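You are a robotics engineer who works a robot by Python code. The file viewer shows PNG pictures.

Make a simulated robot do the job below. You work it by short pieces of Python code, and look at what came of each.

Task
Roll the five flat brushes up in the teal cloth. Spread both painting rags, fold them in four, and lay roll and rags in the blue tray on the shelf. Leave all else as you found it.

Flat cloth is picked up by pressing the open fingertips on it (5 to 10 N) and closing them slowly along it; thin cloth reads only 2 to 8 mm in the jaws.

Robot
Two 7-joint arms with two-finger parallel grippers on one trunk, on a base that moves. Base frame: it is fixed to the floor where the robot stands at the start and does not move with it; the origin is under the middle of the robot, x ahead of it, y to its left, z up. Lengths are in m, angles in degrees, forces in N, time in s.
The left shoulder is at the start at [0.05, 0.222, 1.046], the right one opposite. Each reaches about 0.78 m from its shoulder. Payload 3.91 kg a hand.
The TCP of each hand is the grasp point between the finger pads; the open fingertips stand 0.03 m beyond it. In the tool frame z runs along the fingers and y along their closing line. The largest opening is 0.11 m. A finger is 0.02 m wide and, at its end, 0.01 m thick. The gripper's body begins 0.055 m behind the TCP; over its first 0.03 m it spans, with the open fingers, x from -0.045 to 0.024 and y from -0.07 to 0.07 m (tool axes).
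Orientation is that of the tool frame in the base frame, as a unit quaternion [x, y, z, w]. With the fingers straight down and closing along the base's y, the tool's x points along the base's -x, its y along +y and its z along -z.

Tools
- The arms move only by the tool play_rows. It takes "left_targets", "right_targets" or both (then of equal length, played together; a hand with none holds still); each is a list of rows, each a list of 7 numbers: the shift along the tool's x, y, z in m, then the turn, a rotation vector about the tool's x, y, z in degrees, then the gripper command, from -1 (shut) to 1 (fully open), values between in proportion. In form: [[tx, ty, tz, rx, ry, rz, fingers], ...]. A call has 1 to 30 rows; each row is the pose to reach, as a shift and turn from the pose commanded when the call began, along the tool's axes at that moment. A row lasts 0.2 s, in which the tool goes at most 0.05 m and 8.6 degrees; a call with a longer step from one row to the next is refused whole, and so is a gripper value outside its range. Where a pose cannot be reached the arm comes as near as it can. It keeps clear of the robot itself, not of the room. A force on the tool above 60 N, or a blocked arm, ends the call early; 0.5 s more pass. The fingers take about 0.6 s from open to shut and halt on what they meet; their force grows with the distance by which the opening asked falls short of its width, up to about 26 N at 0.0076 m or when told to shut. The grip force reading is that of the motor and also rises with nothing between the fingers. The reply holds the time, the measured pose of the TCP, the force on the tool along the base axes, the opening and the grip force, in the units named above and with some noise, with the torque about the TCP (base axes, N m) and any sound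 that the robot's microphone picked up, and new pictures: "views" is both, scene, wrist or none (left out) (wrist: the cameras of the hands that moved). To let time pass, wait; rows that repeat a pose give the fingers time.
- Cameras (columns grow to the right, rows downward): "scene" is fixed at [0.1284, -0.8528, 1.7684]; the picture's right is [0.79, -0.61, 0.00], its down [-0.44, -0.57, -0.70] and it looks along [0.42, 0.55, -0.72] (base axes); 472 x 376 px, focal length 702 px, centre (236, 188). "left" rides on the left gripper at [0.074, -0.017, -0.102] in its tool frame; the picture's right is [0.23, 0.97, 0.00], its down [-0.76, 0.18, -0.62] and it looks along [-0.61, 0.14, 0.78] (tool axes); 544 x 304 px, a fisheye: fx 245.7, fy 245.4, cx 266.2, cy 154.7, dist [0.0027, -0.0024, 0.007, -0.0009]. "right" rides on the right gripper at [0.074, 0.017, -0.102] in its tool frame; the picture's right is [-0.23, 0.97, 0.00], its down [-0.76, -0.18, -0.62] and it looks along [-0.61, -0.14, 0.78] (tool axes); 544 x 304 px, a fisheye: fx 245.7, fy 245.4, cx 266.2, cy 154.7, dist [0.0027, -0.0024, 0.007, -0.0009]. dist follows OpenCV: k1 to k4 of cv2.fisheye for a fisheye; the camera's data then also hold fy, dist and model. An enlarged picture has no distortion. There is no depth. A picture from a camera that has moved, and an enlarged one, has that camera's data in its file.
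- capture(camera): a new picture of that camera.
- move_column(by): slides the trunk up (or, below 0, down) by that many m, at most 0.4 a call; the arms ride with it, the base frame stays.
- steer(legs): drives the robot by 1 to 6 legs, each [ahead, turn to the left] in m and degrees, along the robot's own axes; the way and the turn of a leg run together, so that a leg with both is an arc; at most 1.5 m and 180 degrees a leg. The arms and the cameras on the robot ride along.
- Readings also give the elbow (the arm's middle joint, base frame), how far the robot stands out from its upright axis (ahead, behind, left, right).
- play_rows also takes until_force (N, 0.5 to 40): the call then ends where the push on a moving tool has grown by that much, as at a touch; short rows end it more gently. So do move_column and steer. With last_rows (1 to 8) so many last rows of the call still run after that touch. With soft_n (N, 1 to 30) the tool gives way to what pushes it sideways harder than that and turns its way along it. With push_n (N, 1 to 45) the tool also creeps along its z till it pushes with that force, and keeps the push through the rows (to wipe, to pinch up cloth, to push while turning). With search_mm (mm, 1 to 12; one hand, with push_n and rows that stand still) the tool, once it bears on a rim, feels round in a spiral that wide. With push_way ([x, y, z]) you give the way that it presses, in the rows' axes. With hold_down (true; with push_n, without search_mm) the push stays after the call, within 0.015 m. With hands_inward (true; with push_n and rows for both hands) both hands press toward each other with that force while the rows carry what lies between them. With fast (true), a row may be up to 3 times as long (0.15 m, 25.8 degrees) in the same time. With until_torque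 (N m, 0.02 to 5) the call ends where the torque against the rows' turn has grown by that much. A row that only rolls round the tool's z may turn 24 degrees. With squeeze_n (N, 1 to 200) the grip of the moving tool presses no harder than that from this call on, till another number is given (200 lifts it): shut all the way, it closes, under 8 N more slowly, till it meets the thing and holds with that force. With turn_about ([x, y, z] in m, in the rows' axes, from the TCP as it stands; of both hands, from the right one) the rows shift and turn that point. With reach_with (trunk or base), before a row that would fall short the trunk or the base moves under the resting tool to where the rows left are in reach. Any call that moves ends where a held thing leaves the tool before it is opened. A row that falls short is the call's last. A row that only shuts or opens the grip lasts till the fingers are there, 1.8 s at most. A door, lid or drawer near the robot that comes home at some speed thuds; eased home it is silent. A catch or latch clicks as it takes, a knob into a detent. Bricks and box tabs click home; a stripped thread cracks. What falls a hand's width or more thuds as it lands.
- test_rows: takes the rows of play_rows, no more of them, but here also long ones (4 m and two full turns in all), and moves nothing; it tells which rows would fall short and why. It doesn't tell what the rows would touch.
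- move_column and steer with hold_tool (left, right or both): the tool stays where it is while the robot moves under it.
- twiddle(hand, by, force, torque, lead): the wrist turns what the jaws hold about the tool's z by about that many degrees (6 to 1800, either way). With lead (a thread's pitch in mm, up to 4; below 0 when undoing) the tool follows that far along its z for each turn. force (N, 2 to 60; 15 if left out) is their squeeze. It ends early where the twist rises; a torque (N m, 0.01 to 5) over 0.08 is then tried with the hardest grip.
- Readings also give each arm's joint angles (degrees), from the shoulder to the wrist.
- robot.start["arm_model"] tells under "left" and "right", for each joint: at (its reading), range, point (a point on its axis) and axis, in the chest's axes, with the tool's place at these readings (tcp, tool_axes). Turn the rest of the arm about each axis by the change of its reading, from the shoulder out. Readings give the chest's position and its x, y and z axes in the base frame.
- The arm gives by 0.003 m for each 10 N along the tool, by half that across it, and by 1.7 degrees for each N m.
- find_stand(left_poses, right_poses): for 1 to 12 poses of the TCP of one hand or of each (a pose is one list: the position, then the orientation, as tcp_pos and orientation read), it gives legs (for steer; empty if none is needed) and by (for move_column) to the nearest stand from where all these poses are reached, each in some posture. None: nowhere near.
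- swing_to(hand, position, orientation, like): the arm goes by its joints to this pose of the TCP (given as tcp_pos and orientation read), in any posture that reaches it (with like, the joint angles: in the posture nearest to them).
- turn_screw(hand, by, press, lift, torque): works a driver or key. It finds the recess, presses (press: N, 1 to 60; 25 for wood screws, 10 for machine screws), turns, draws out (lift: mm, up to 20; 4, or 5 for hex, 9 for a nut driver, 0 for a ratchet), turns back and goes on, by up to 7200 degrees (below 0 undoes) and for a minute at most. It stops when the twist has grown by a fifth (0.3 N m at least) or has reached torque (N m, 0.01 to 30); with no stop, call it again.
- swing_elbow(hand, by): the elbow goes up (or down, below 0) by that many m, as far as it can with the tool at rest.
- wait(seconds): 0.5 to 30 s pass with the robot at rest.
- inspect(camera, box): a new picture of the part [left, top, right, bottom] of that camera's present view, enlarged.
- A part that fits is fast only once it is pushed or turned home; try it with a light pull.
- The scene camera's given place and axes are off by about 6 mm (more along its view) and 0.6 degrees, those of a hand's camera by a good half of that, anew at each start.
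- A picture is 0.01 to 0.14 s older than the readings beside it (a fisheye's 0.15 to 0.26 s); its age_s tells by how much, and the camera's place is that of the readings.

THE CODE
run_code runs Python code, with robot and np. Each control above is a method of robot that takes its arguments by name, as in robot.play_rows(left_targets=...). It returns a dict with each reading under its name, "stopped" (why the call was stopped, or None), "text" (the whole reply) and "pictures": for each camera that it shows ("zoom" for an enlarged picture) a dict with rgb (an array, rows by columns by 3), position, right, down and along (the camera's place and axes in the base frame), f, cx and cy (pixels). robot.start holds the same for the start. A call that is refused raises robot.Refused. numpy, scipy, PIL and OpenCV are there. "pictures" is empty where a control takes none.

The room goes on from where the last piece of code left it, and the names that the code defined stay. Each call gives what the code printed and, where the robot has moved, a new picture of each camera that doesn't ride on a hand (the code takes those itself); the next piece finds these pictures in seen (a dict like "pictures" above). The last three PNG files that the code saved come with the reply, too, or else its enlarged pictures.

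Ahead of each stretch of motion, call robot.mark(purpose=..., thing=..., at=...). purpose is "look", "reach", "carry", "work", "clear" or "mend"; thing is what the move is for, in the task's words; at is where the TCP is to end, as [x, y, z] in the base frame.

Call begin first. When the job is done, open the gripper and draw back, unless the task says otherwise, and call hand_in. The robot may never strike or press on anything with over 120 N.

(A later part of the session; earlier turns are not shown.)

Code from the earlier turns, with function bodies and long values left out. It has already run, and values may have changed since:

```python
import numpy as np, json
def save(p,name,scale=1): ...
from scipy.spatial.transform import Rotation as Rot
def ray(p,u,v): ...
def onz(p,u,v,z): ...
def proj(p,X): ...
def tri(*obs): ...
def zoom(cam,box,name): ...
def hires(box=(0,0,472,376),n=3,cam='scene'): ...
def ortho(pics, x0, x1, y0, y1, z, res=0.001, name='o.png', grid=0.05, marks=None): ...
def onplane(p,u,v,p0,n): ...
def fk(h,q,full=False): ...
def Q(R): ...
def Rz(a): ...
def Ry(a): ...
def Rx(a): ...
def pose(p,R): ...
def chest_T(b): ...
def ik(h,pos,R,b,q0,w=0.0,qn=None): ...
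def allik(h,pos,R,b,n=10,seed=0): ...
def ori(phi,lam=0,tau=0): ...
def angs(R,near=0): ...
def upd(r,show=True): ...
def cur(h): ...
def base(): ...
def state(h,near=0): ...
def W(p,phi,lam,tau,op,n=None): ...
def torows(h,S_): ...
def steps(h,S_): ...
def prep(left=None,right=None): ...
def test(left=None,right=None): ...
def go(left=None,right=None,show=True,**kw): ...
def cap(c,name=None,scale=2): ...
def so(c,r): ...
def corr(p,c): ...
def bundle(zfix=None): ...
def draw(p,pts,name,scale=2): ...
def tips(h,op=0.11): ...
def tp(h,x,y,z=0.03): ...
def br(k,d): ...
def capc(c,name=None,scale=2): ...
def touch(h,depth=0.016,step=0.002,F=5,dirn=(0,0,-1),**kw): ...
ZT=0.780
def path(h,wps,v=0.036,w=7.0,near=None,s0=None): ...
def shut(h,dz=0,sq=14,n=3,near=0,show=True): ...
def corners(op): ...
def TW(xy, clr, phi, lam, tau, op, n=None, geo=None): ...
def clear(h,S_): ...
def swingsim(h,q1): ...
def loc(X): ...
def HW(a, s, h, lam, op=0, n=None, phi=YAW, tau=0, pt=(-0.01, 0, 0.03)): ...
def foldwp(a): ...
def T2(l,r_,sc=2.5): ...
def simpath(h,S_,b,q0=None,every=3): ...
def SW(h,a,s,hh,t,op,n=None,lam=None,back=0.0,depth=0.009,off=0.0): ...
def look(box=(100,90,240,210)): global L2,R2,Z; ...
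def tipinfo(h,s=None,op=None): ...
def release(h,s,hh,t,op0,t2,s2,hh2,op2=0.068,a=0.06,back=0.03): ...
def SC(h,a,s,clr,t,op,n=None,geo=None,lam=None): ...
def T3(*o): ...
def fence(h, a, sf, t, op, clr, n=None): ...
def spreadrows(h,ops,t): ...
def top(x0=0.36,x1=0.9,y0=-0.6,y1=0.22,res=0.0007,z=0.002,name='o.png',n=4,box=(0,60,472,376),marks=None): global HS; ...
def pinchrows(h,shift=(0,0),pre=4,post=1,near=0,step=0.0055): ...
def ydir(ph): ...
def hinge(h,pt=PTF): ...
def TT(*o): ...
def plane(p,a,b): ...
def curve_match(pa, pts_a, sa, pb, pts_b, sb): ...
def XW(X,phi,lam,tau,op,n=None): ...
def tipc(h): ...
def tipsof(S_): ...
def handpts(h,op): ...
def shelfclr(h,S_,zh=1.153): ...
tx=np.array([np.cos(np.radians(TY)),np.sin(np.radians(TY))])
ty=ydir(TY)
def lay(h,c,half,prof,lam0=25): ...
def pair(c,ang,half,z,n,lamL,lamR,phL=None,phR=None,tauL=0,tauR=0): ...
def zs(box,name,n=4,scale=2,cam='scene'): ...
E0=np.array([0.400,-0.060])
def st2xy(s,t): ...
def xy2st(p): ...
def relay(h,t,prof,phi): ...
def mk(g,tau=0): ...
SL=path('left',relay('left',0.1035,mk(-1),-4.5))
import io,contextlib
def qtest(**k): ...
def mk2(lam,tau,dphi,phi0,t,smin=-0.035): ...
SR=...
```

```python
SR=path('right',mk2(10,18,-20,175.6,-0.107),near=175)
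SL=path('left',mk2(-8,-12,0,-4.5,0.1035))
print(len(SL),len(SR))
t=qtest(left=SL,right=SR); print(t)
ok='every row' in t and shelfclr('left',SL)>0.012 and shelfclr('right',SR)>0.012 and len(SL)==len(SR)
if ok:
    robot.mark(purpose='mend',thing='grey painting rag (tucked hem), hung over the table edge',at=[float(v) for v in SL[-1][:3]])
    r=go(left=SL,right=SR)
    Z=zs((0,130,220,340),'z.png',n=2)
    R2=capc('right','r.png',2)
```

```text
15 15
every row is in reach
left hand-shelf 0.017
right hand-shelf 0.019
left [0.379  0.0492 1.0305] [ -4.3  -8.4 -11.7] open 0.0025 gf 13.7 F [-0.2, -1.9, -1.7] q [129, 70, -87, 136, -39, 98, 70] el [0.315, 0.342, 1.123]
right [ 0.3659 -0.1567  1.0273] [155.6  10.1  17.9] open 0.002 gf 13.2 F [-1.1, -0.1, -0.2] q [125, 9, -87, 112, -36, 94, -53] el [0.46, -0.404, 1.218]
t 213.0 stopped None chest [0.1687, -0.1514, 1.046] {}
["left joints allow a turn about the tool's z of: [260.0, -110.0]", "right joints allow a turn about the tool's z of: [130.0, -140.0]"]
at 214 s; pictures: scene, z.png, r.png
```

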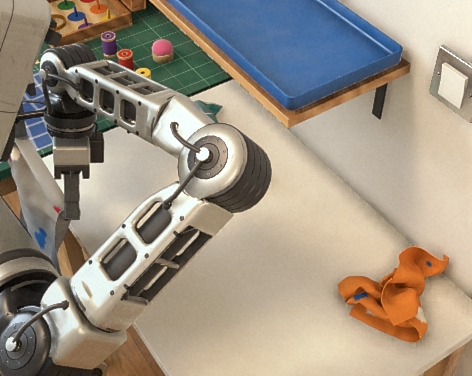

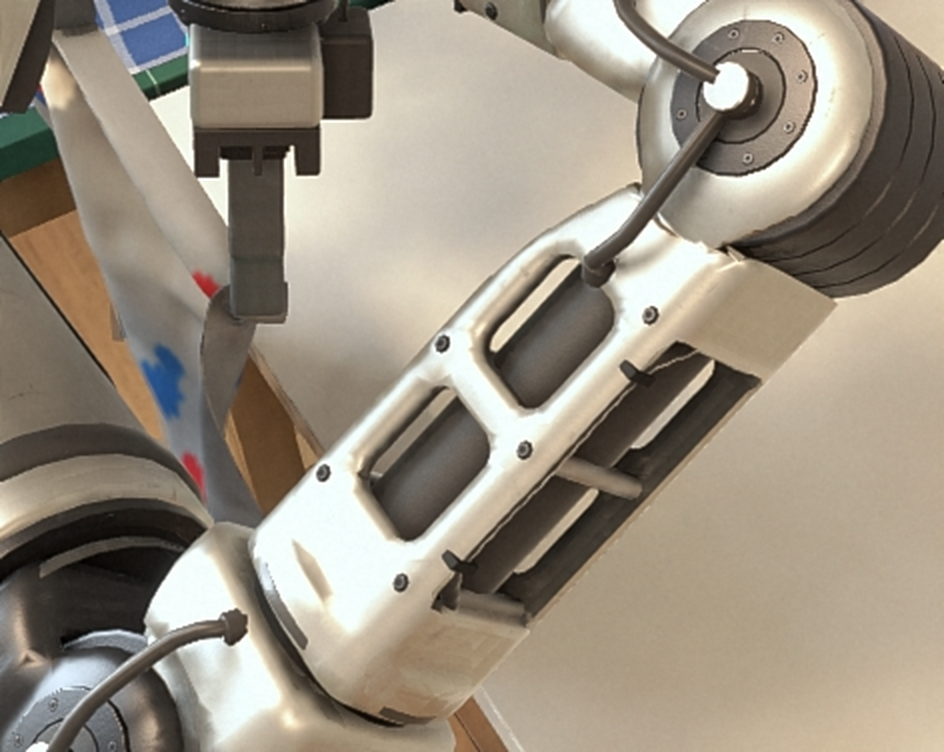

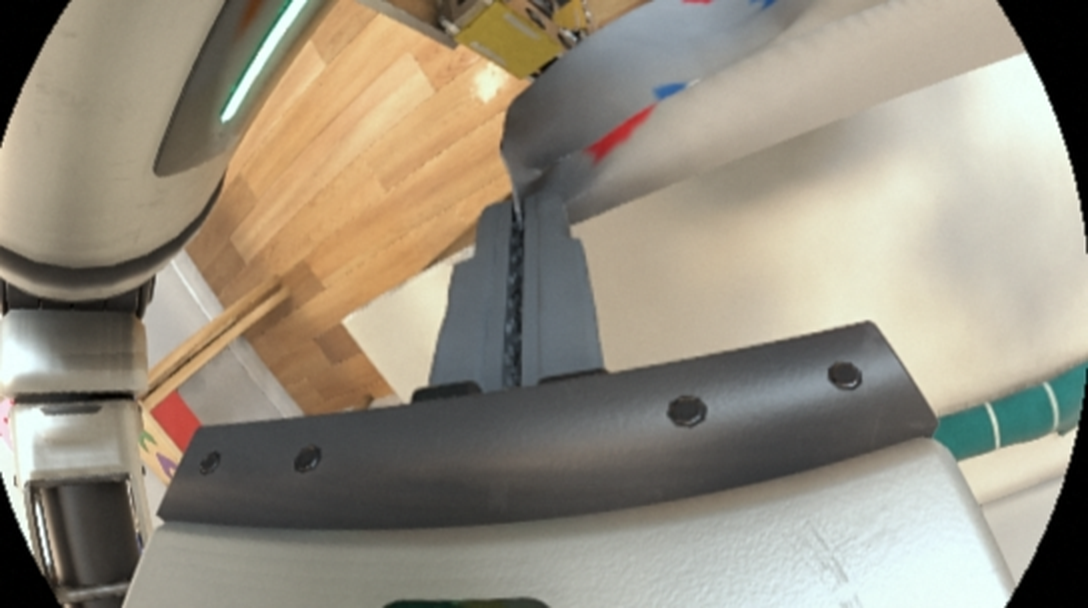

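```python
def mk3(lam,tau,dphi,phi0,t):
    pr=[(-0.025,0.15,.9),(0.015,0.07,.6),(0.08,0.03,.3),(0.17,0.013,0),(0.29,0.007,0)]
    return [XW([*st2xy(s,t),ZT+hh],phi0+dphi*f,lam*f,tau*f,0,n) for (s,hh,f),n in zip(pr,[2,3,3,4,6])]
SR=path('right',mk3(10,18,-20,175.6,-0.108),near=175)
SL=path('left',mk3(-8,-12,0,-4.5,0.1045))
print(len(SL),len(SR))
t=qtest(left=SL,right=SR); print(t)
ok='every row' in t and shelfclr('left',SL)>0.012 and shelfclr('right',SR)>0.012 and len(SL)==len(SR)
if ok:
    robot.mark(purpose='work',thing='grey painting rag, drawn flat over the table edge',at=[float(v) for v in SL[-1][:3]])
    r=go(left=SL,right=SR)
    top(0.36,0.9,-0.6,0.22,res=0.0007,name='o.png')
    Za=zs((70,150,200,290),'za.png')
```

```text
18 18
left hand would fall short: row 3, 4 (row 3: joint 4 at its end (1 is at the shoulder); short by 0.031 m and 1.0 degrees; another posture of the arm reaches the last pose; with reach_with the robot looks for a place from which the rows are in reach)
at 216 s; pictures: scene
```

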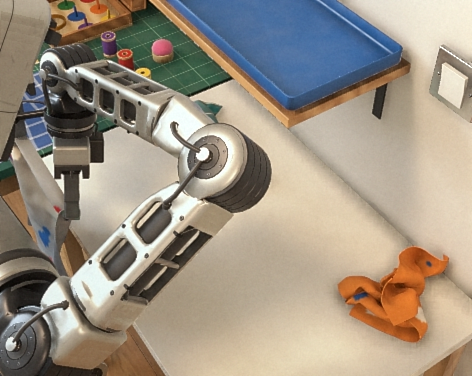

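```python
prL=[(-0.02,0.15,-16,-12),(0.02,0.07,-14,-8),(0.085,0.03,-6,-3),(0.17,0.013,0,0),(0.29,0.007,0,0)]
SL=path('left',[XW([*st2xy(s,0.1045),ZT+hh],-4.5,lam,tau,0,n) for (s,hh,lam,tau),n in zip(prL,[2,3,3,4,6])])
prR=[(-0.02,0.15,.9),(0.02,0.07,.6),(0.085,0.03,.3),(0.17,0.013,0),(0.29,0.007,0)]
SR=path('right',[XW([*st2xy(s,-0.108),ZT+hh],175.6-20*f,10*f,18*f,0,n) for (s,hh,f),n in zip(prR,[2,3,3,4,6])],near=175)
t=qtest(left=SL,right=SR); print(t)
ok='every row' in t and shelfclr('left',SL)>0.012 and shelfclr('right',SR)>0.012 and len(SL)==len(SR)
if ok:
    robot.mark(purpose='work',thing='grey painting rag, drawn flat over the table edge',at=[float(v) for v in SL[-1][:3]])
    r=go(left=SL,right=SR)
    top(0.36,0.9,-0.6,0.22,res=0.0007,name='o.png')
    Za=zs((70,150,200,290),'za.png')
```

```text
every row is in reach
left hand-shelf 0.053
right hand-shelf 0.053
left [0.698  0.0218 0.818 ] [-4.2 -0.2 -0.1] open 0.0025 gf 14.0 F [-0.2, -1.1, -2.0] q [95, 31, -105, 77, -83, 79, 41] el [0.484, 0.208, 1.062]
right [ 0.6804 -0.1918  0.818 ] [175.5   0.1   0.1] open 0.002 gf 12.7 F [-0.6, -1.3, -0.3] q [97, 12, -109, 72, -77, 76, -118] el [0.512, -0.4161, 1.075]
t 219.7 stopped None chest [0.1689, -0.1515, 1.0451] {}
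["left joints allow a turn about the tool's z of: [210.0, -130.0]", "right joints allow a turn about the tool's z of: [300.0, -50.0]"]
at 220 s; pictures: scene, o.png, za.png
```

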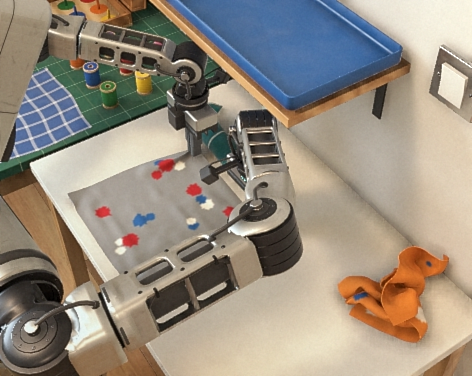

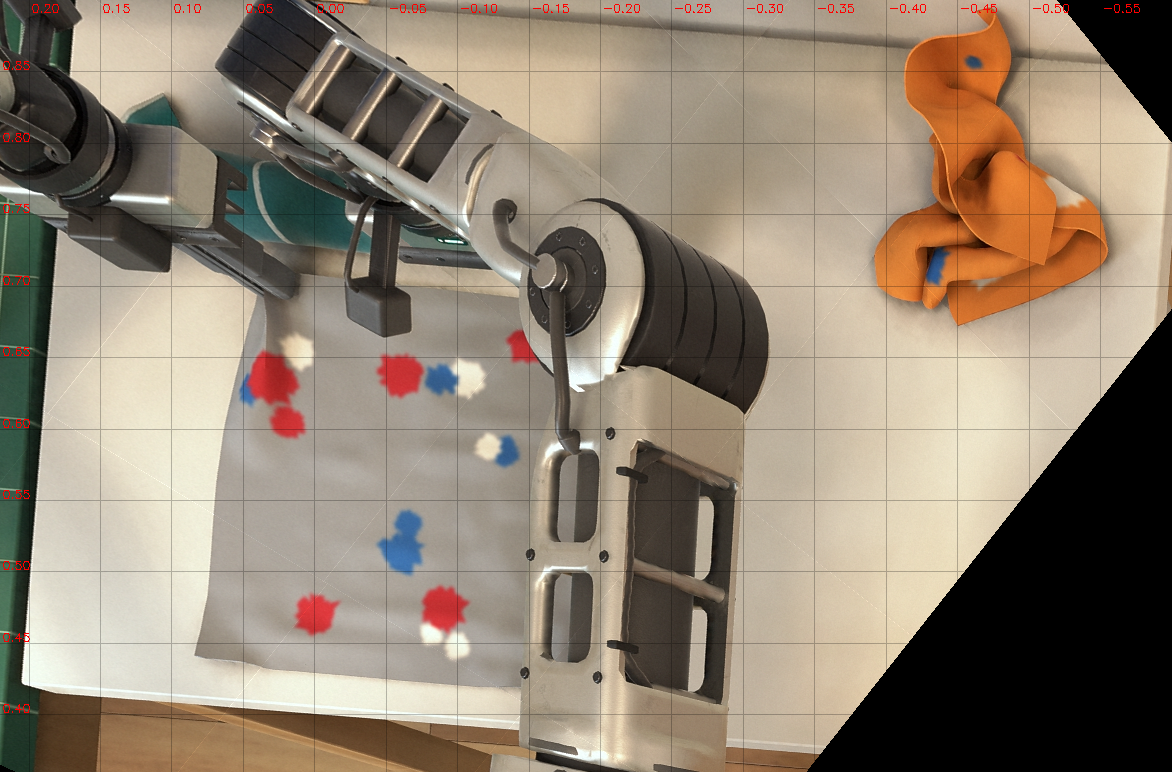

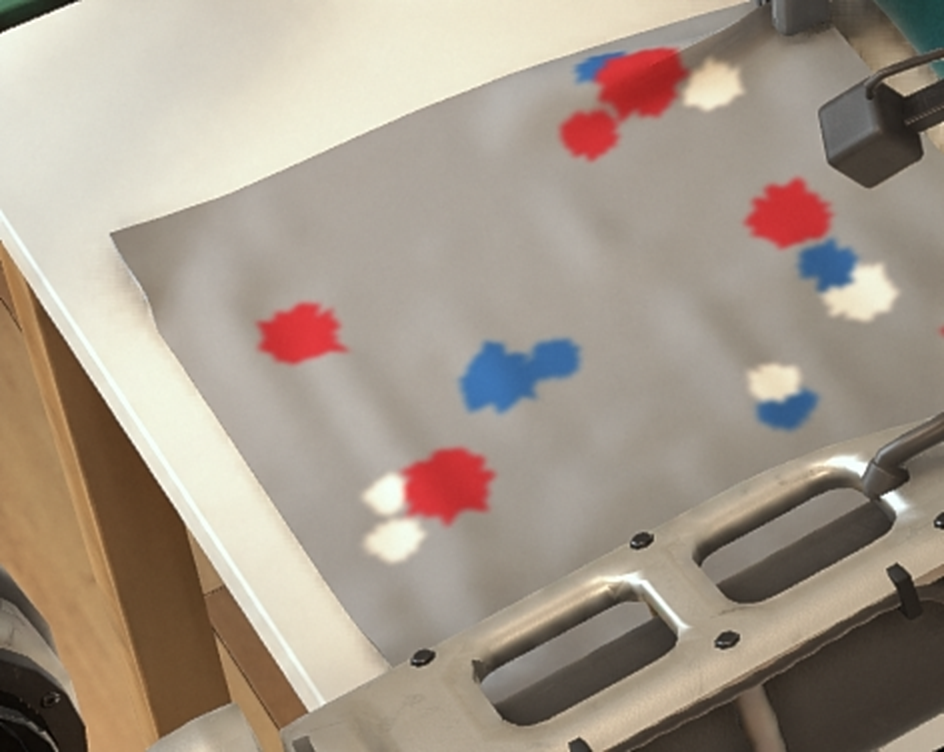

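```python
Zo=zs((330,235,460,350),'zo.png')
Ro=zs((0,160,130,285),'ro.png',cam='right')
R2=capc('right','r.png',2)
print(robot.start.get('stands out'))
```

```text
[0.45, 0.29, 0.34, 0.54]
at 220 s; pictures: zo.png, ro.png, r.png
```

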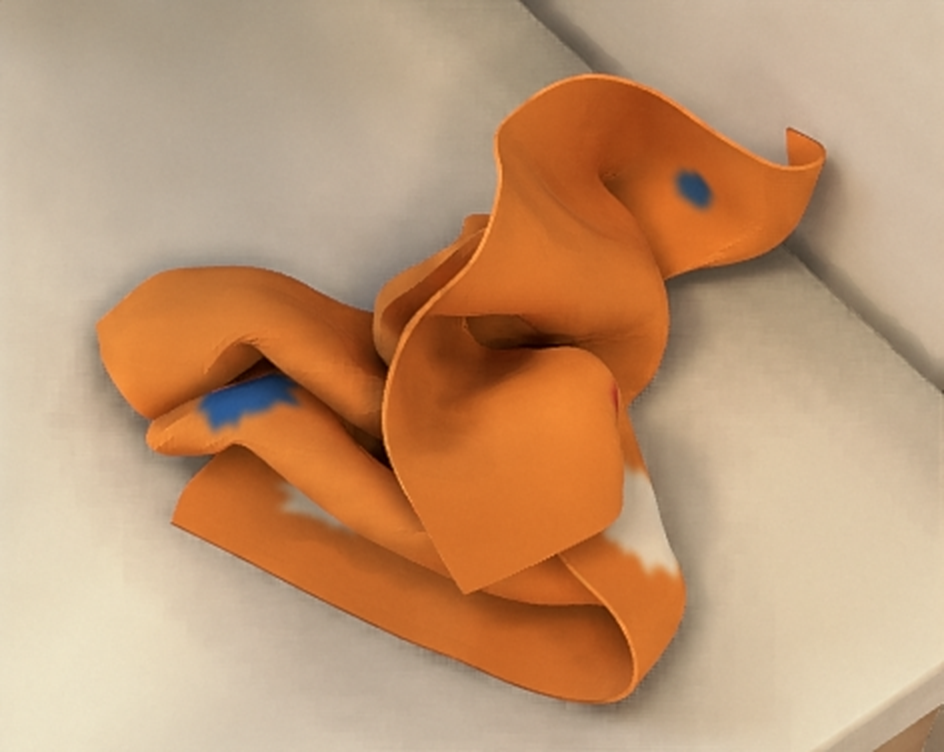

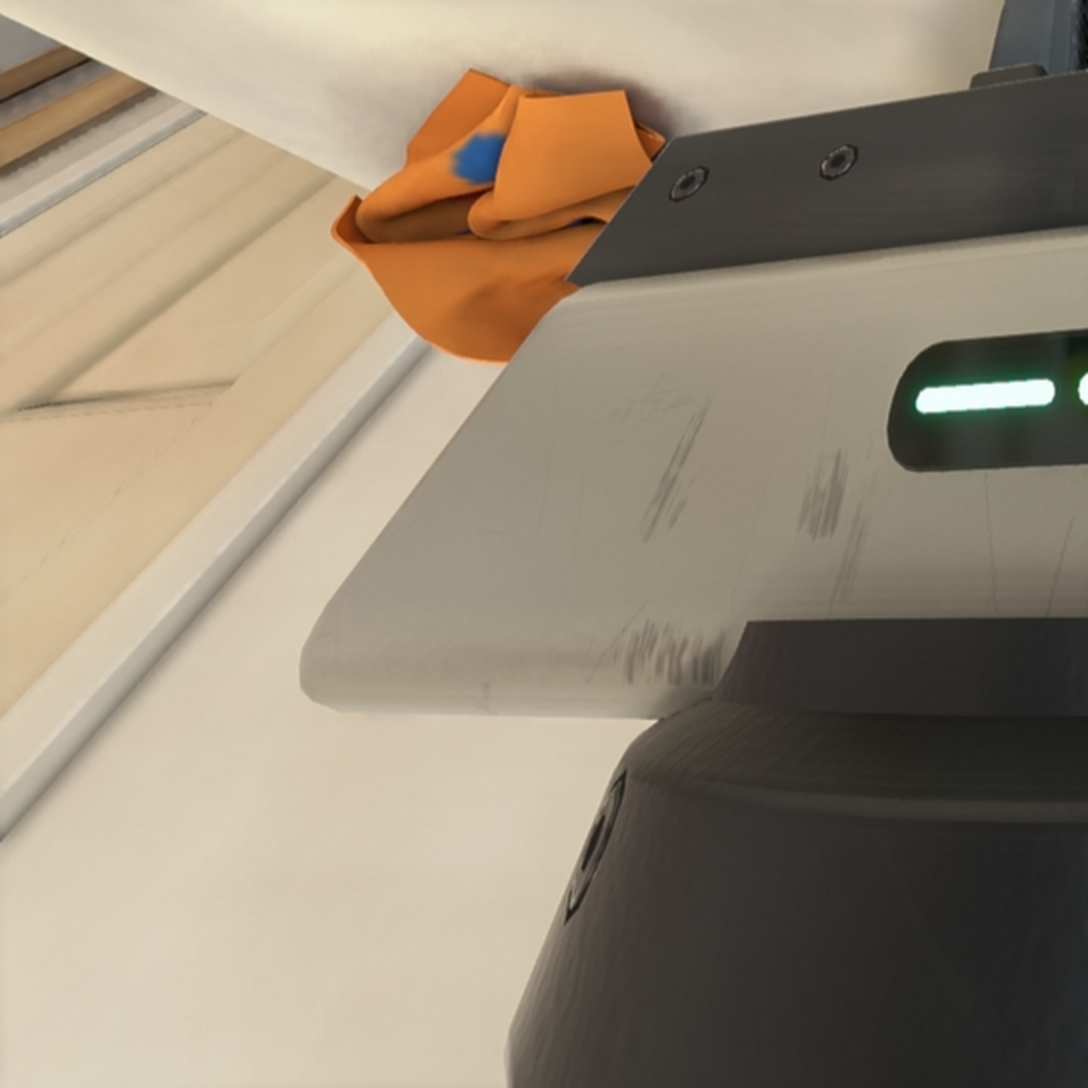

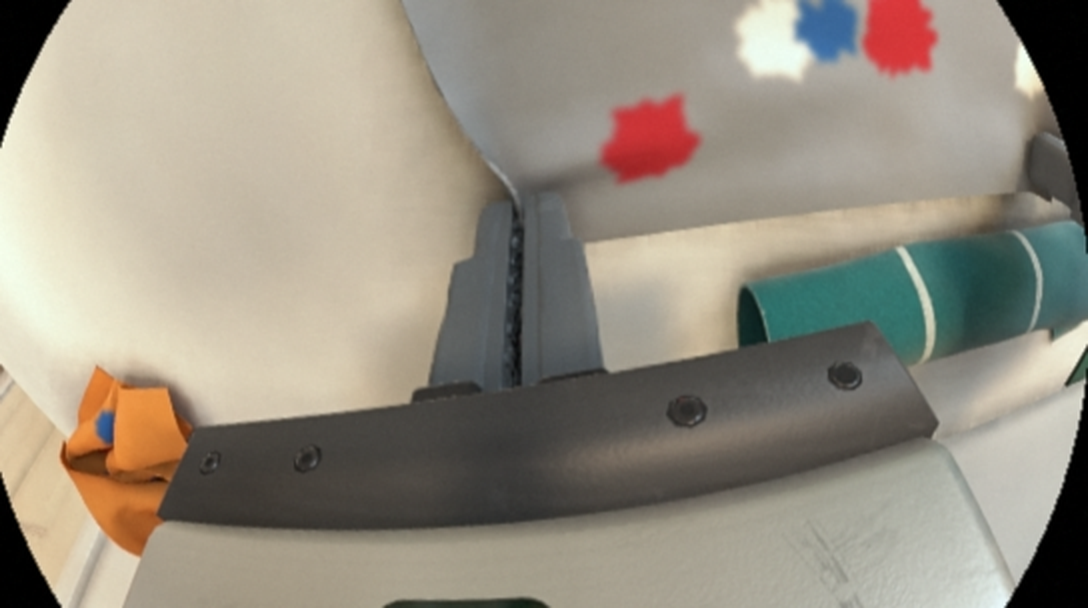

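```python
print('O1',TT((Zo,172,524,2),(Ro,471,69,2)))
print('O3',TT((Zo,464,594,2),(Ro,358,196,2)))
print('bend',TT((Zo,621,516,2),(Ro,332,232,2)))
print('O2?',TT((Zo,99,322,2),(Ro,626,91,2)))
try:
    print(curve_match(Zo,[(464,594),(440,553),(415,510),(392,462),(385,420),(392,370),(420,318),(470,262),(494,200),(497,135),(540,92),(597,74)],2,Ro,[(358,196),(354,220),(360,240),(375,270),(400,310),(430,345),(470,358),(505,362)],2))
except Exception as e: print(e)
```

```text
O1 (array([ 0.6786, -0.4481,  0.7775]), [0.0034, 0.0034])
O3 (array([ 0.7061, -0.5169,  0.8036]), [0.0035, 0.0035])
bend (array([ 0.7268, -0.5342,  0.819 ]), [0.0103, 0.0103])
O2? (array([ 0.7042, -0.3933,  0.7825]), [0.0028, 0.0028])
(464, 594) (array([ 0.7061, -0.5169,  0.8036]), [0.0035, 0.0035]) [358. 196.]
(440, 553) (array([ 0.7053, -0.5071,  0.8077]), [0.0014, 0.0014]) [358. 196.]
(415, 510) (array([ 0.7048, -0.497 ,  0.8129]), [0.0, 0.0]) [357. 200.]
(392, 462) (array([ 0.7057, -0.4868,  0.8209]), [0.0, 0.0]) [354. 218.]
(385, 420) (array([ 0.7094, -0.4796,  0.8274]), [0.0, 0.0]) [359. 237.]
(392, 370) (array([ 0.7169, -0.4733,  0.8347]), [0.0, 0.0]) [372. 265.]
(420, 318) (array([ 0.7288, -0.4698,  0.8423]), [0.0001, 0.0001]) [394. 300.]
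(470, 262) (array([ 0.746 , -0.4688,  0.8498]), [0.0, 0.0]) [426. 340.]
(494, 200) (array([ 0.7633, -0.4602,  0.8519]), [0.0, 0.0]) [486. 360.]
(497, 135) (array([ 0.7697, -0.4514,  0.8561]), [0.0055, 0.0055]) [505. 362.]
(540, 92) (array([ 0.7771, -0.454 ,  0.8597]), [0.0126, 0.0126]) [505. 362.]
(597, 74) (array([ 0.7856, -0.4621,  0.861 ]), [0.0176, 0.0176]) [505. 362.]
None
at 220 s; pictures: none, as the robot has not moved
```

```python
pl=tipc('left')[:2]; pr=tipc('right')[:2]
wl=[TW(pl,0.0008,-4.5,0,0,0,1)]+[TW(pl+ty*o/2,0.0003,-4.5,0,0,o,1) for o in (0.014,0.023,0.032,0.040)]+[TW(pl+ty*0.020,0.0003,-4.5,0,0,0.040,1),TW(pl+ty*0.020,0.012,-4.5,0,0,0.040,1),TW(pl+ty*0.024-tx*0.015,0.035,-4.5,0,0,0.040,1)]
wr=[TW(pr,0.0045,175.6,0,0,0,1),TW(pr-ty*0.008,0.0045,175.6,0,0,0.016,1),TW(pr-ty*0.016,0.0045,175.6,0,0,0.028,1),TW(pr-ty*0.028,0.0045,175.6,0,0,0.036,1),TW(pr-ty*0.040,0.0045,175.6,0,0,0.038,1),TW(pr-ty*0.052,0.005,175.6,0,0,0.038,1),TW(pr-ty*0.066-tx*0.003,0.014,175.6,0,0,0.038,1),TW(pr-ty*0.085-tx*0.015,0.03,175.6,0,0,0.038,1)]
SL=path('left',wl); SR=path('right',wr,near=175)
print(np.round(SL,4)); print(np.round(SR,4))
t=qtest(left=SL,right=SR); print(t)
ok='every row' in t and shelfclr('left',SL)>0.012 and shelfclr('right',SR)>0.012 and len(SL)==len(SR)
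if ok:
    robot.mark(purpose='clear',thing='grey painting rag, corners stroked flat',at=[float(v) for v in SL[-1][:3]])
    r=go(left=SL,right=SR)
    L2=capc('left','l.png',2); R2=capc('right','r.png',2)
    top(0.36,0.9,-0.6,0.22,res=0.0007,name='o.png')
```

```text
[[ 0.6979  0.0217  0.8108 -4.5     0.      0.      0.    ]
 [ 0.6984  0.0287  0.8103 -4.5     0.      0.      0.014 ]
 [ 0.6988  0.0332  0.8103 -4.5     0.      0.      0.023 ]
 [ 0.6991  0.0377  0.8103 -4.5     0.      0.      0.032 ]
 [ 0.6994  0.0417  0.8103 -4.5     0.      0.      0.04  ]
 [ 0.6994  0.0417  0.8103 -4.5     0.      0.      0.04  ]
 [ 0.6994  0.0417  0.822  -4.5     0.      0.      0.04  ]
 [ 0.6848  0.0468  0.845  -4.5     0.      0.      0.04  ]]
[[  0.6803  -0.1919   0.8145 175.6      0.       0.       0.    ]
 [  0.6797  -0.1998   0.8145 175.6      0.       0.       0.016 ]
 [  0.6791  -0.2078   0.8145 175.6      0.       0.       0.028 ]
 [  0.6782  -0.2198   0.8145 175.6      0.       0.       0.036 ]
 [  0.6772  -0.2317   0.8145 175.6      0.       0.       0.038 ]
 [  0.6763  -0.2437   0.815  175.6      0.       0.       0.038 ]
 [  0.6722  -0.2574   0.824  175.6      0.       0.       0.038 ]
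 [  0.6588  -0.2754   0.84   175.6      0.       0.       0.038 ]]
every row is in reach
left hand-shelf 0.025
right hand-shelf 0.030
left [0.6853 0.0478 0.8446] [-4.6  0.3  0. ] open 0.0401 gf 0.0 F [-0.1, 0.0, -1.8] q [100, 37, -106, 83, -81, 80, 40] el [0.467, 0.233, 1.079]
right [ 0.6589 -0.2754  0.8393] [175.5  -0.2  -0. ] open 0.0391 gf 0.0 F [-0.9, -0.6, -0.7] q [103, 28, -111, 87, -78, 76, -120] el [0.485, -0.496, 1.097]
t 221.7 stopped None chest [0.169, -0.1514, 1.0432] {}
["left joints allow a turn about the tool's z of: [210.0, -130.0]", "right joints allow a turn about the tool's z of: [300.0, -50.0]"]
at 222 s; pictures: scene, l.png, r.png, o.png
```

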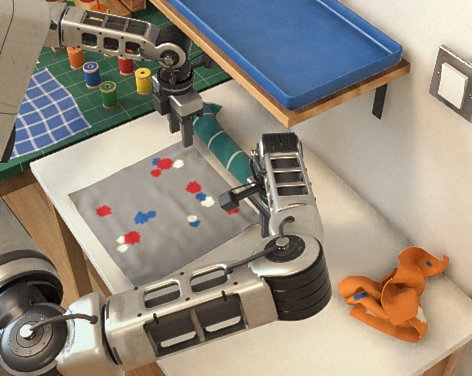

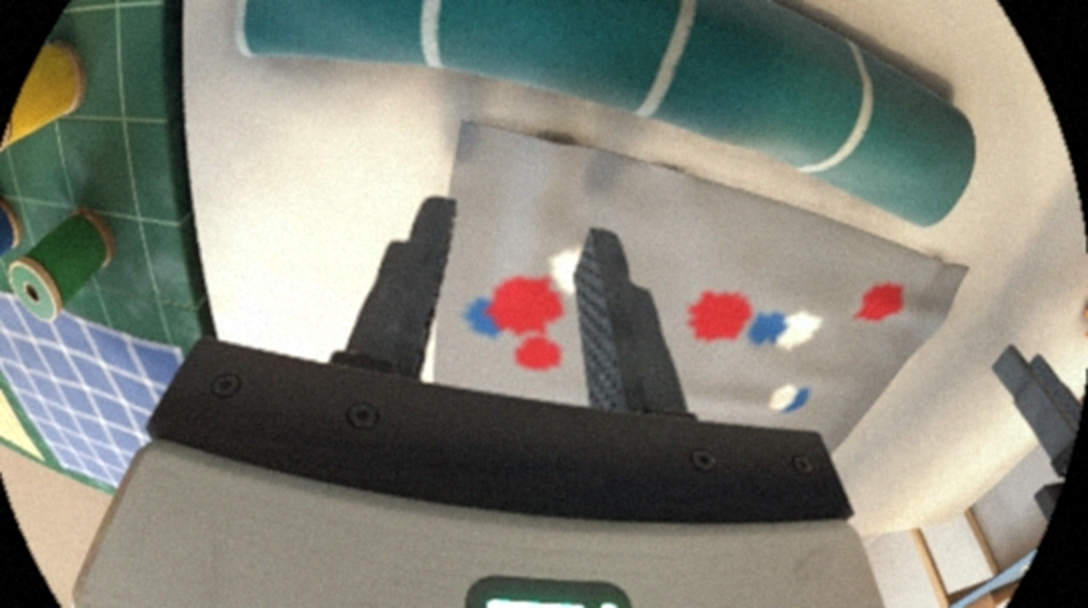

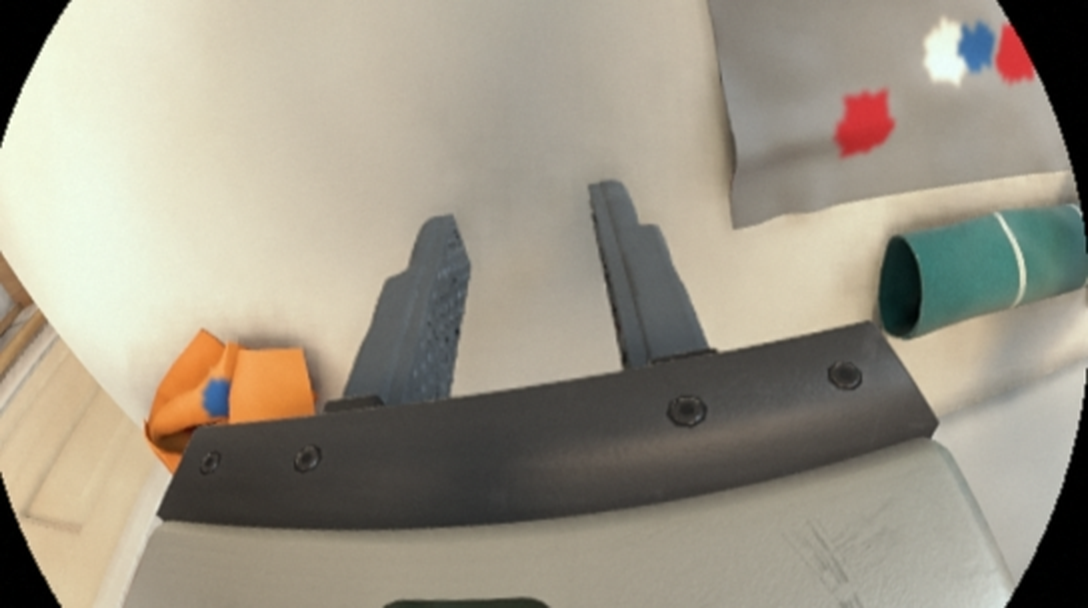

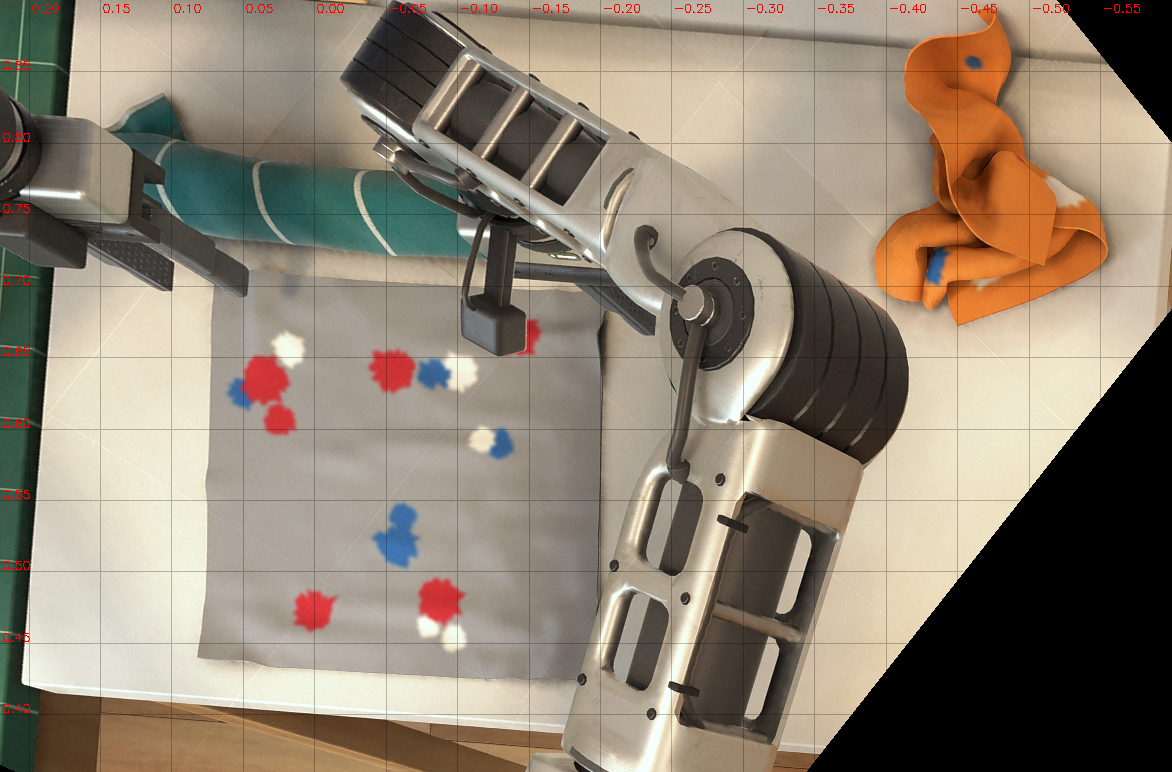

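```python
top(0.64,0.80,-0.58,-0.38,res=0.0002,name='o.png',box=(330,250,460,355))
print(onz(Zo,172/2,524/2,ZT+0.002),onz(Zo,300/2,586/2,ZT+0.002),onz(Zo,440/2,650/2,ZT+0.002),onz(Zo,188/2,485/2,ZT+0.002))
print(onz(R2,203/2,328/2,ZT+0.002))
print(ydir(29.5))
```

```text
[ 0.6723 -0.4505  0.782 ] [ 0.6845 -0.4834  0.782 ] [ 0.6983 -0.5178  0.782 ] [ 0.6837 -0.4446  0.782 ]
[ 0.6715 -0.4478  0.782 ]
[-0.4924  0.8704]
at 222 s; pictures: o.png
```

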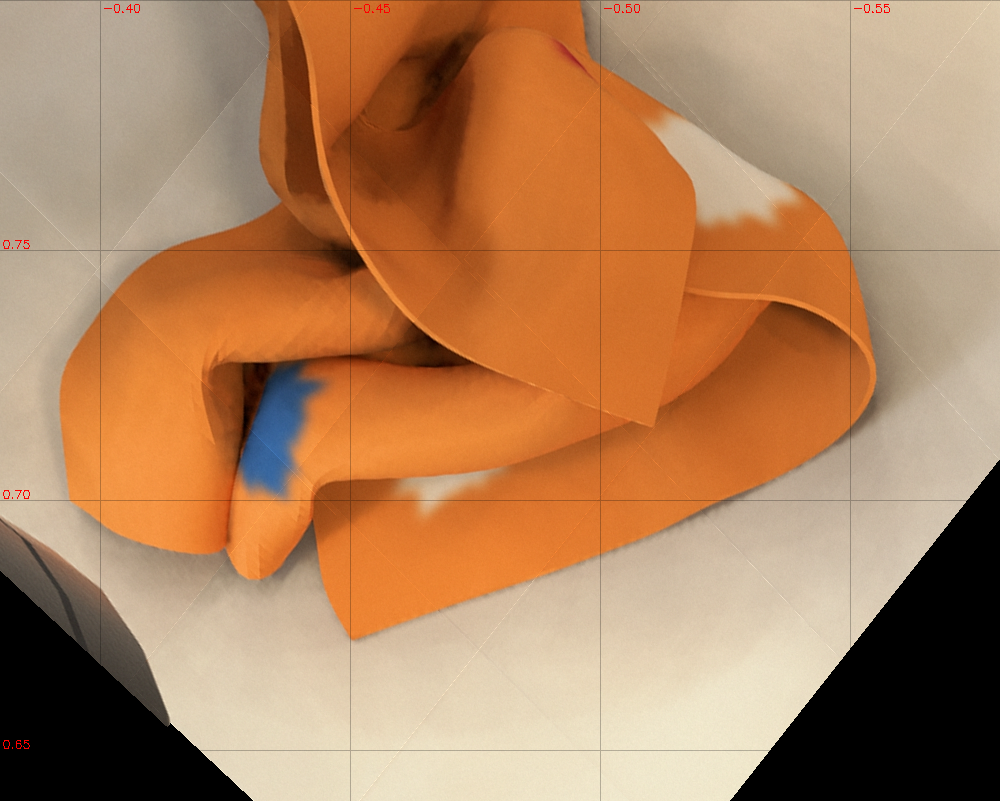

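```python
O1=np.array([0.672,-0.4495]); e1=np.array([0.35,-0.937]); n1=np.array([0.937,0.35])
pc=O1+e1*0.027+n1*0.006
wr=[TW((0.625,-0.335),0.05,135,0,0,0.038),TW((0.635,-0.43),0.06,70,0,0,0.038),TW(pc-n1*0.003,0.03,20.5,0,0,0.038)]
SR=path('right',wr,near=175,w=7.6)
print(len(SR)); t=qtest(right=SR); print(t)
ok='every row' in t and shelfclr('right',SR)>0.012
if ok:
    robot.mark(purpose='reach',thing='orange painting rag, flat corner',at=[float(pc[0]),float(pc[1]),ZT+0.032])
    r=go(right=SR)
    R2=capc('right','r.png',2)
    print(np.round(pinchrows('right',shift=e1,near=20,step=0.0035),4))
```

```text
22
every row is in reach
right hand-shelf 0.020
left [0.6847 0.0475 0.845 ] [-4.6  0.3  0.1] open 0.0401 gf 0.1 F [-0.3, -0.2, -2.2] q [99, 37, -106, 83, -81, 80, 40] el [0.467, 0.233, 1.081]
right [ 0.6845 -0.4738  0.8412] [20.4 -0.2 -0.1] open 0.0391 gf 0.0 F [-0.5, 0.1, -0.6] q [109, 46, -124, 79, -73, 74, 6] el [0.427, -0.578, 1.107]
t 226.6 stopped None chest [0.1687, -0.1515, 1.0462] {}
["right joints allow a turn about the tool's z of: [170.0, -180.0]"]
[[ 0.6845 -0.4738  0.8412 20.3946 -0.2459 -0.0722  0.038 ]
 [ 0.6845 -0.4738  0.8412 20.3946 -0.2459 -0.0722  0.038 ]
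 [ 0.6845 -0.4738  0.8412 20.3946 -0.2459 -0.0722  0.038 ]
 [ 0.6845 -0.4738  0.8412 20.3946 -0.2459 -0.0722  0.038 ]
 [ 0.7195 -0.5675  0.8412 20.3946 -0.2459 -0.0722  0.0345]
 [ 0.7545 -0.6612  0.8412 20.3946 -0.2459 -0.0722  0.031 ]
 [ 0.7895 -0.7549  0.8412 20.3946 -0.2459 -0.0722  0.0275]
 [ 0.8245 -0.8486  0.8412 20.3946 -0.2459 -0.0722  0.024 ]
 [ 0.8595 -0.9423  0.8412 20.3946 -0.2459 -0.0722  0.0205]
 [ 0.8945 -1.036   0.8412 20.3946 -0.2459 -0.0722  0.017 ]
 [ 0.9295 -1.1297  0.8412 20.3946 -0.2459 -0.0722  0.0135]
 [ 1.0345 -1.4108  0.8412 20.3946 -0.2459 -0.0722  0.    ]
 [ 1.0345 -1.4108  0.8412 20.3946 -0.2459 -0.0722  0.    ]]
at 227 s; pictures: scene, r.png
```

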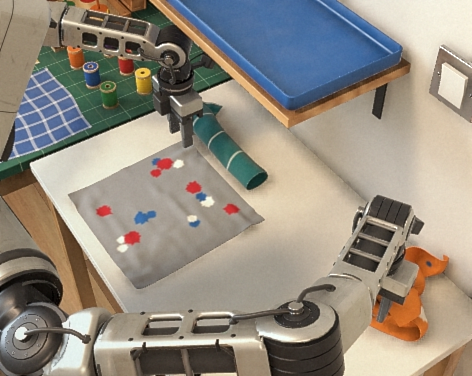

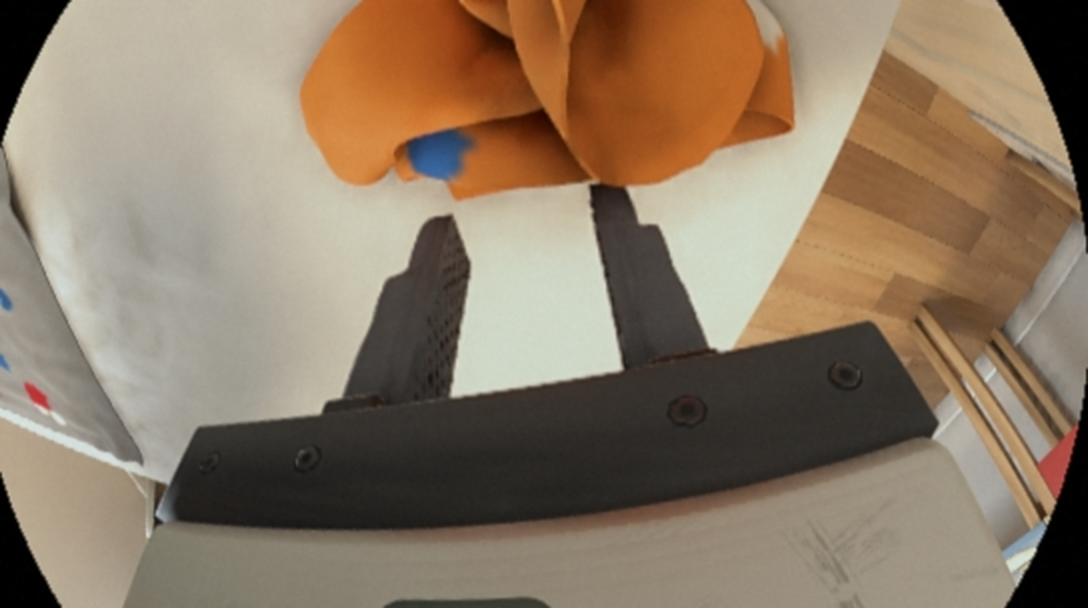

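```python
Rz=zs((190,40,390,130),'rz.png',cam='right')
print(onz(R2,456/2,198/2,ZT+0.002),onz(R2,585/2,183/2,ZT+0.002))
print(TT((Zo,172,524,2),(R2,456,198,2)))
```

```text
[ 0.6773 -0.4476  0.782 ] [ 0.6885 -0.4917  0.782 ]
(array([ 0.675 , -0.4477,  0.7769]), [0.0007, 0.0007])
at 227 s; pictures: rz.png
```

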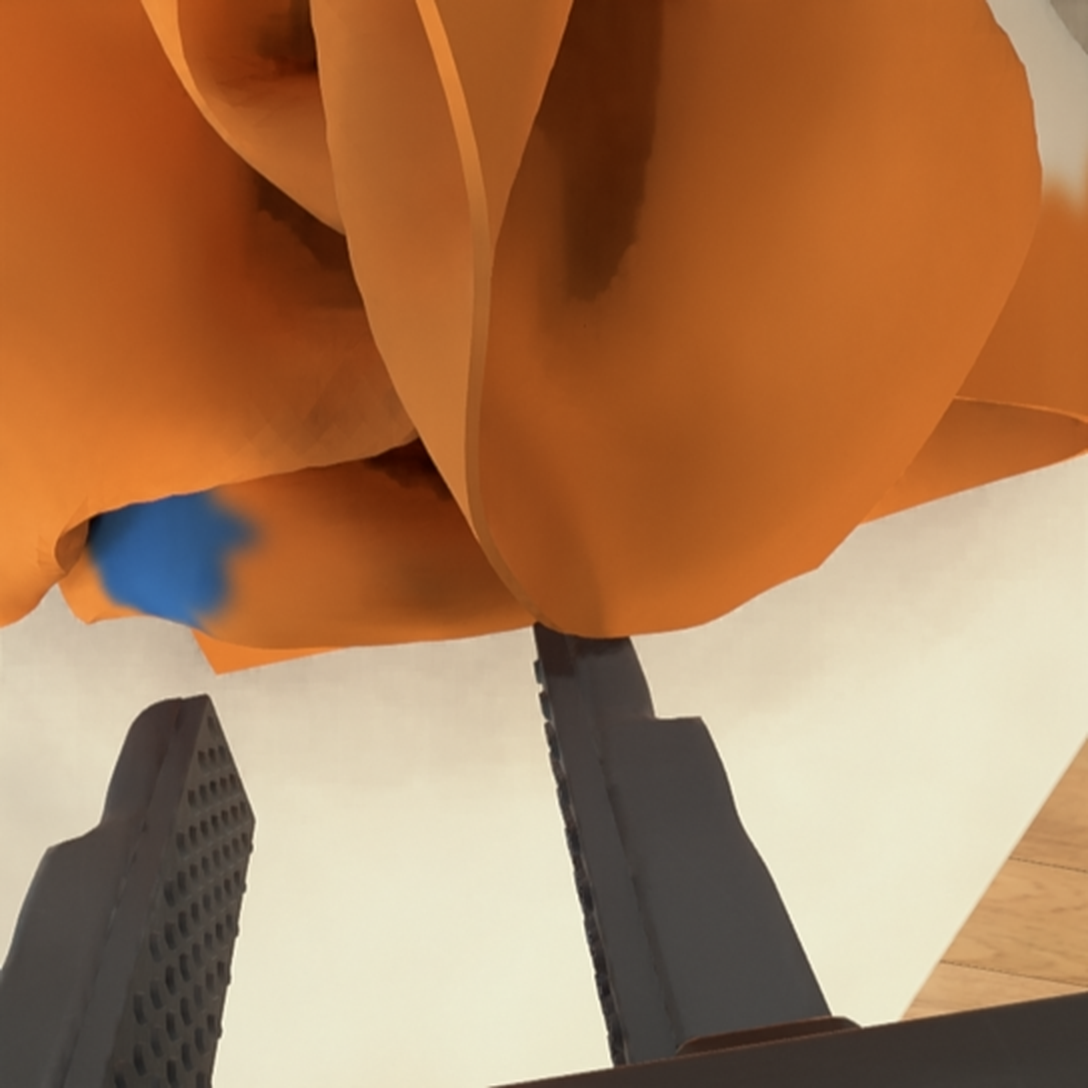

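```python
O1=np.array([0.675,-0.448]); e1=np.array([0.309,-0.951]); n1=np.array([0.951,0.309])
pc=O1+e1*0.028+n1*0.0035
SR=path('right',[TW(pc-n1*0.003,0.012,18.5,0,0,0.038,1),TW(pc,0.0045,18.5,0,0,0.038,1)],near=20)
r=go(right=SR,show=False)
PR=pinchrows('right',shift=e1*0.019,near=20,step=0.0035)
r=go(right=PR[:-2],push_n=8)
Rz=zs((190,40,390,160),'rz.png',cam='right',scale=1)
Z=zs((330,235,460,350),'z.png')
```

```text
Traceback (most recent call last):
  File "code115", line 3, in <module>
    SR=path('right',[TW(pc-n1*0.003,0.012,18.5,0,0,0.038,1),TW(pc,0.0045,18.5,0,0,0.038,1)],near=20)
                     ~~^^^^^^^^^^^^^^^^^^^^^^^^^^^^^^^^^^^^
  File "code19", line 5, in TW
    R=ori(phi,lam,tau); c=corners(op if geo is None else geo)@R.T; t=R@np.array([0,0,0.03])
  File "code8", line 4, in ori
    def ori(phi,lam=0,tau=0): return Rz(phi)@Rx(tau)@Ry(-lam)@RB
                                     ~~^^^^^
TypeError: 'dict' object is not callable
at 227 s; pictures: none, as the robot has not moved
```

```python
def Rz(a): return Rot.from_euler('z',a,degrees=True).as_matrix()
print(np.round(Rx(10),3),np.round(Ry(10),3)); print(np.round(ori(-4.5,0,15)[:,2],4))
assert np.allclose(ori(-4.5,0,15)[:,2],[0.0203,0.258,-0.9659],atol=2e-4)
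SR=path('right',[TW(pc-n1*0.003,0.012,18.5,0,0,0.038,1),TW(pc,0.0045,18.5,0,0,0.038,1)],near=20)
print(np.round(SR,4))
r=go(right=SR,show=False)
PR=pinchrows('right',shift=e1*0.019,near=20,step=0.0035)
r=go(right=PR[:-2],push_n=8)
RZ=zs((190,40,390,160),'rz.png',cam='right',scale=1)
Z=zs((330,235,460,350),'z.png')
```

```text
[[ 1.     0.     0.   ]
 [ 0.     0.985 -0.174]
 [ 0.     0.174  0.985]] [[ 0.985  0.     0.174]
 [ 0.     1.     0.   ]
 [-0.174  0.     0.985]]
[ 0.0203  0.258  -0.9659]
[[ 0.6841 -0.4745  0.822  18.5     0.      0.      0.038 ]
 [ 0.687  -0.4735  0.8145 18.5     0.      0.      0.038 ]]
left [0.6843 0.0479 0.8451] [-4.6  0.3  0. ] open 0.0401 gf 0.0 F [0.0, 0.5, -1.6] q [99, 37, -106, 83, -81, 80, 40] el [0.467, 0.233, 1.08]
right [ 0.6912 -0.4851  0.8124] [18.6  0.7  0.1] open 0.0131 gf 0.1 F [-1.7, 1.0, 7.1] q [104, 47, -122, 76, -75, 71, 5] el [0.43, -0.58, 1.086]
t 230.4 stopped None chest [0.1681, -0.151, 1.0447] {}
["right joints allow a turn about the tool's z of: [170.0, -170.0]"]
at 230 s; pictures: scene, rz.png, z.png
```

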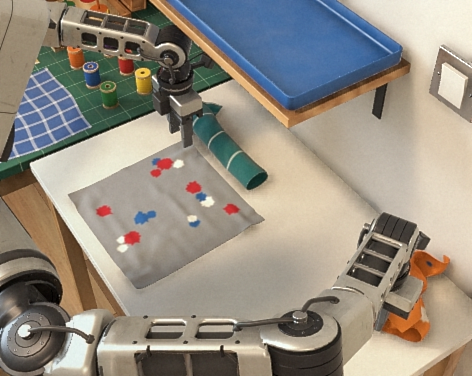

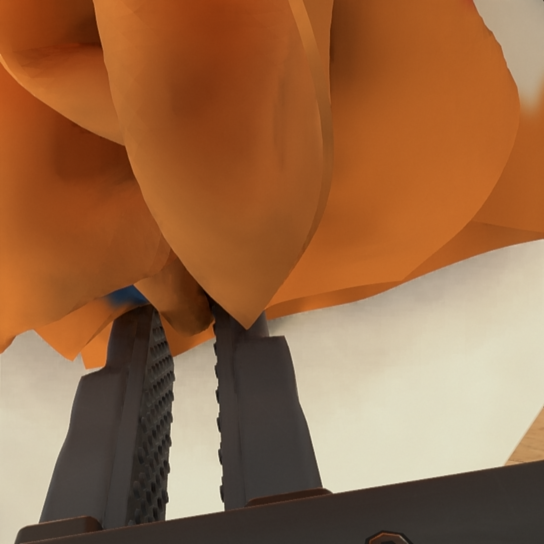

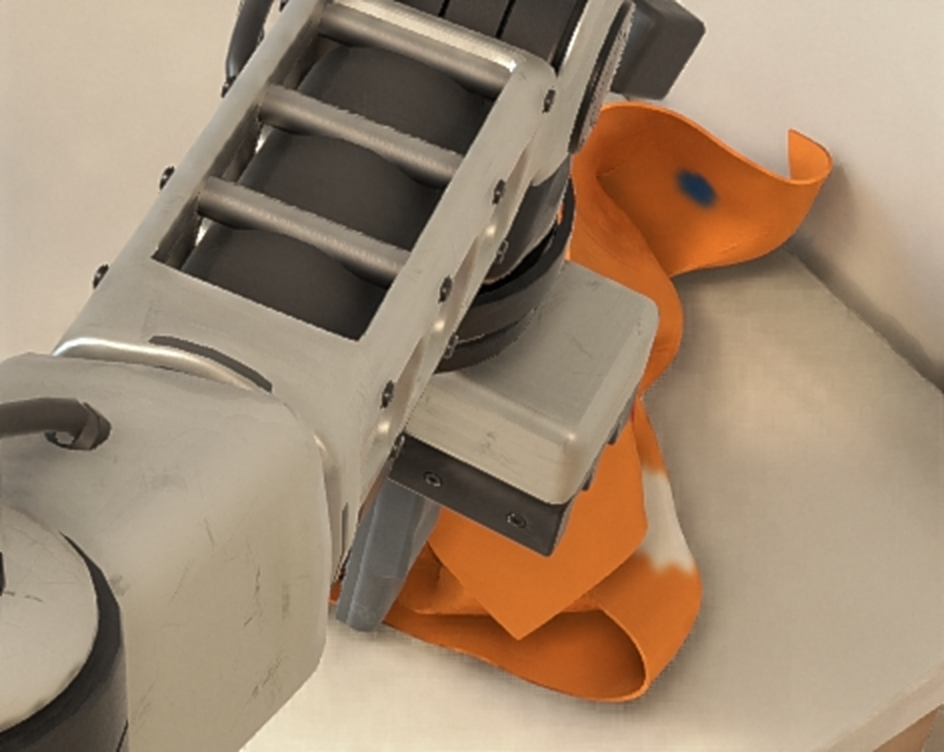

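```python
RZ=zs((200,70,300,140),'rz.png',cam='right',scale=2)
Z=zs((365,305,430,350),'z.png')
```

```text
at 230 s; pictures: rz.png, z.png
```

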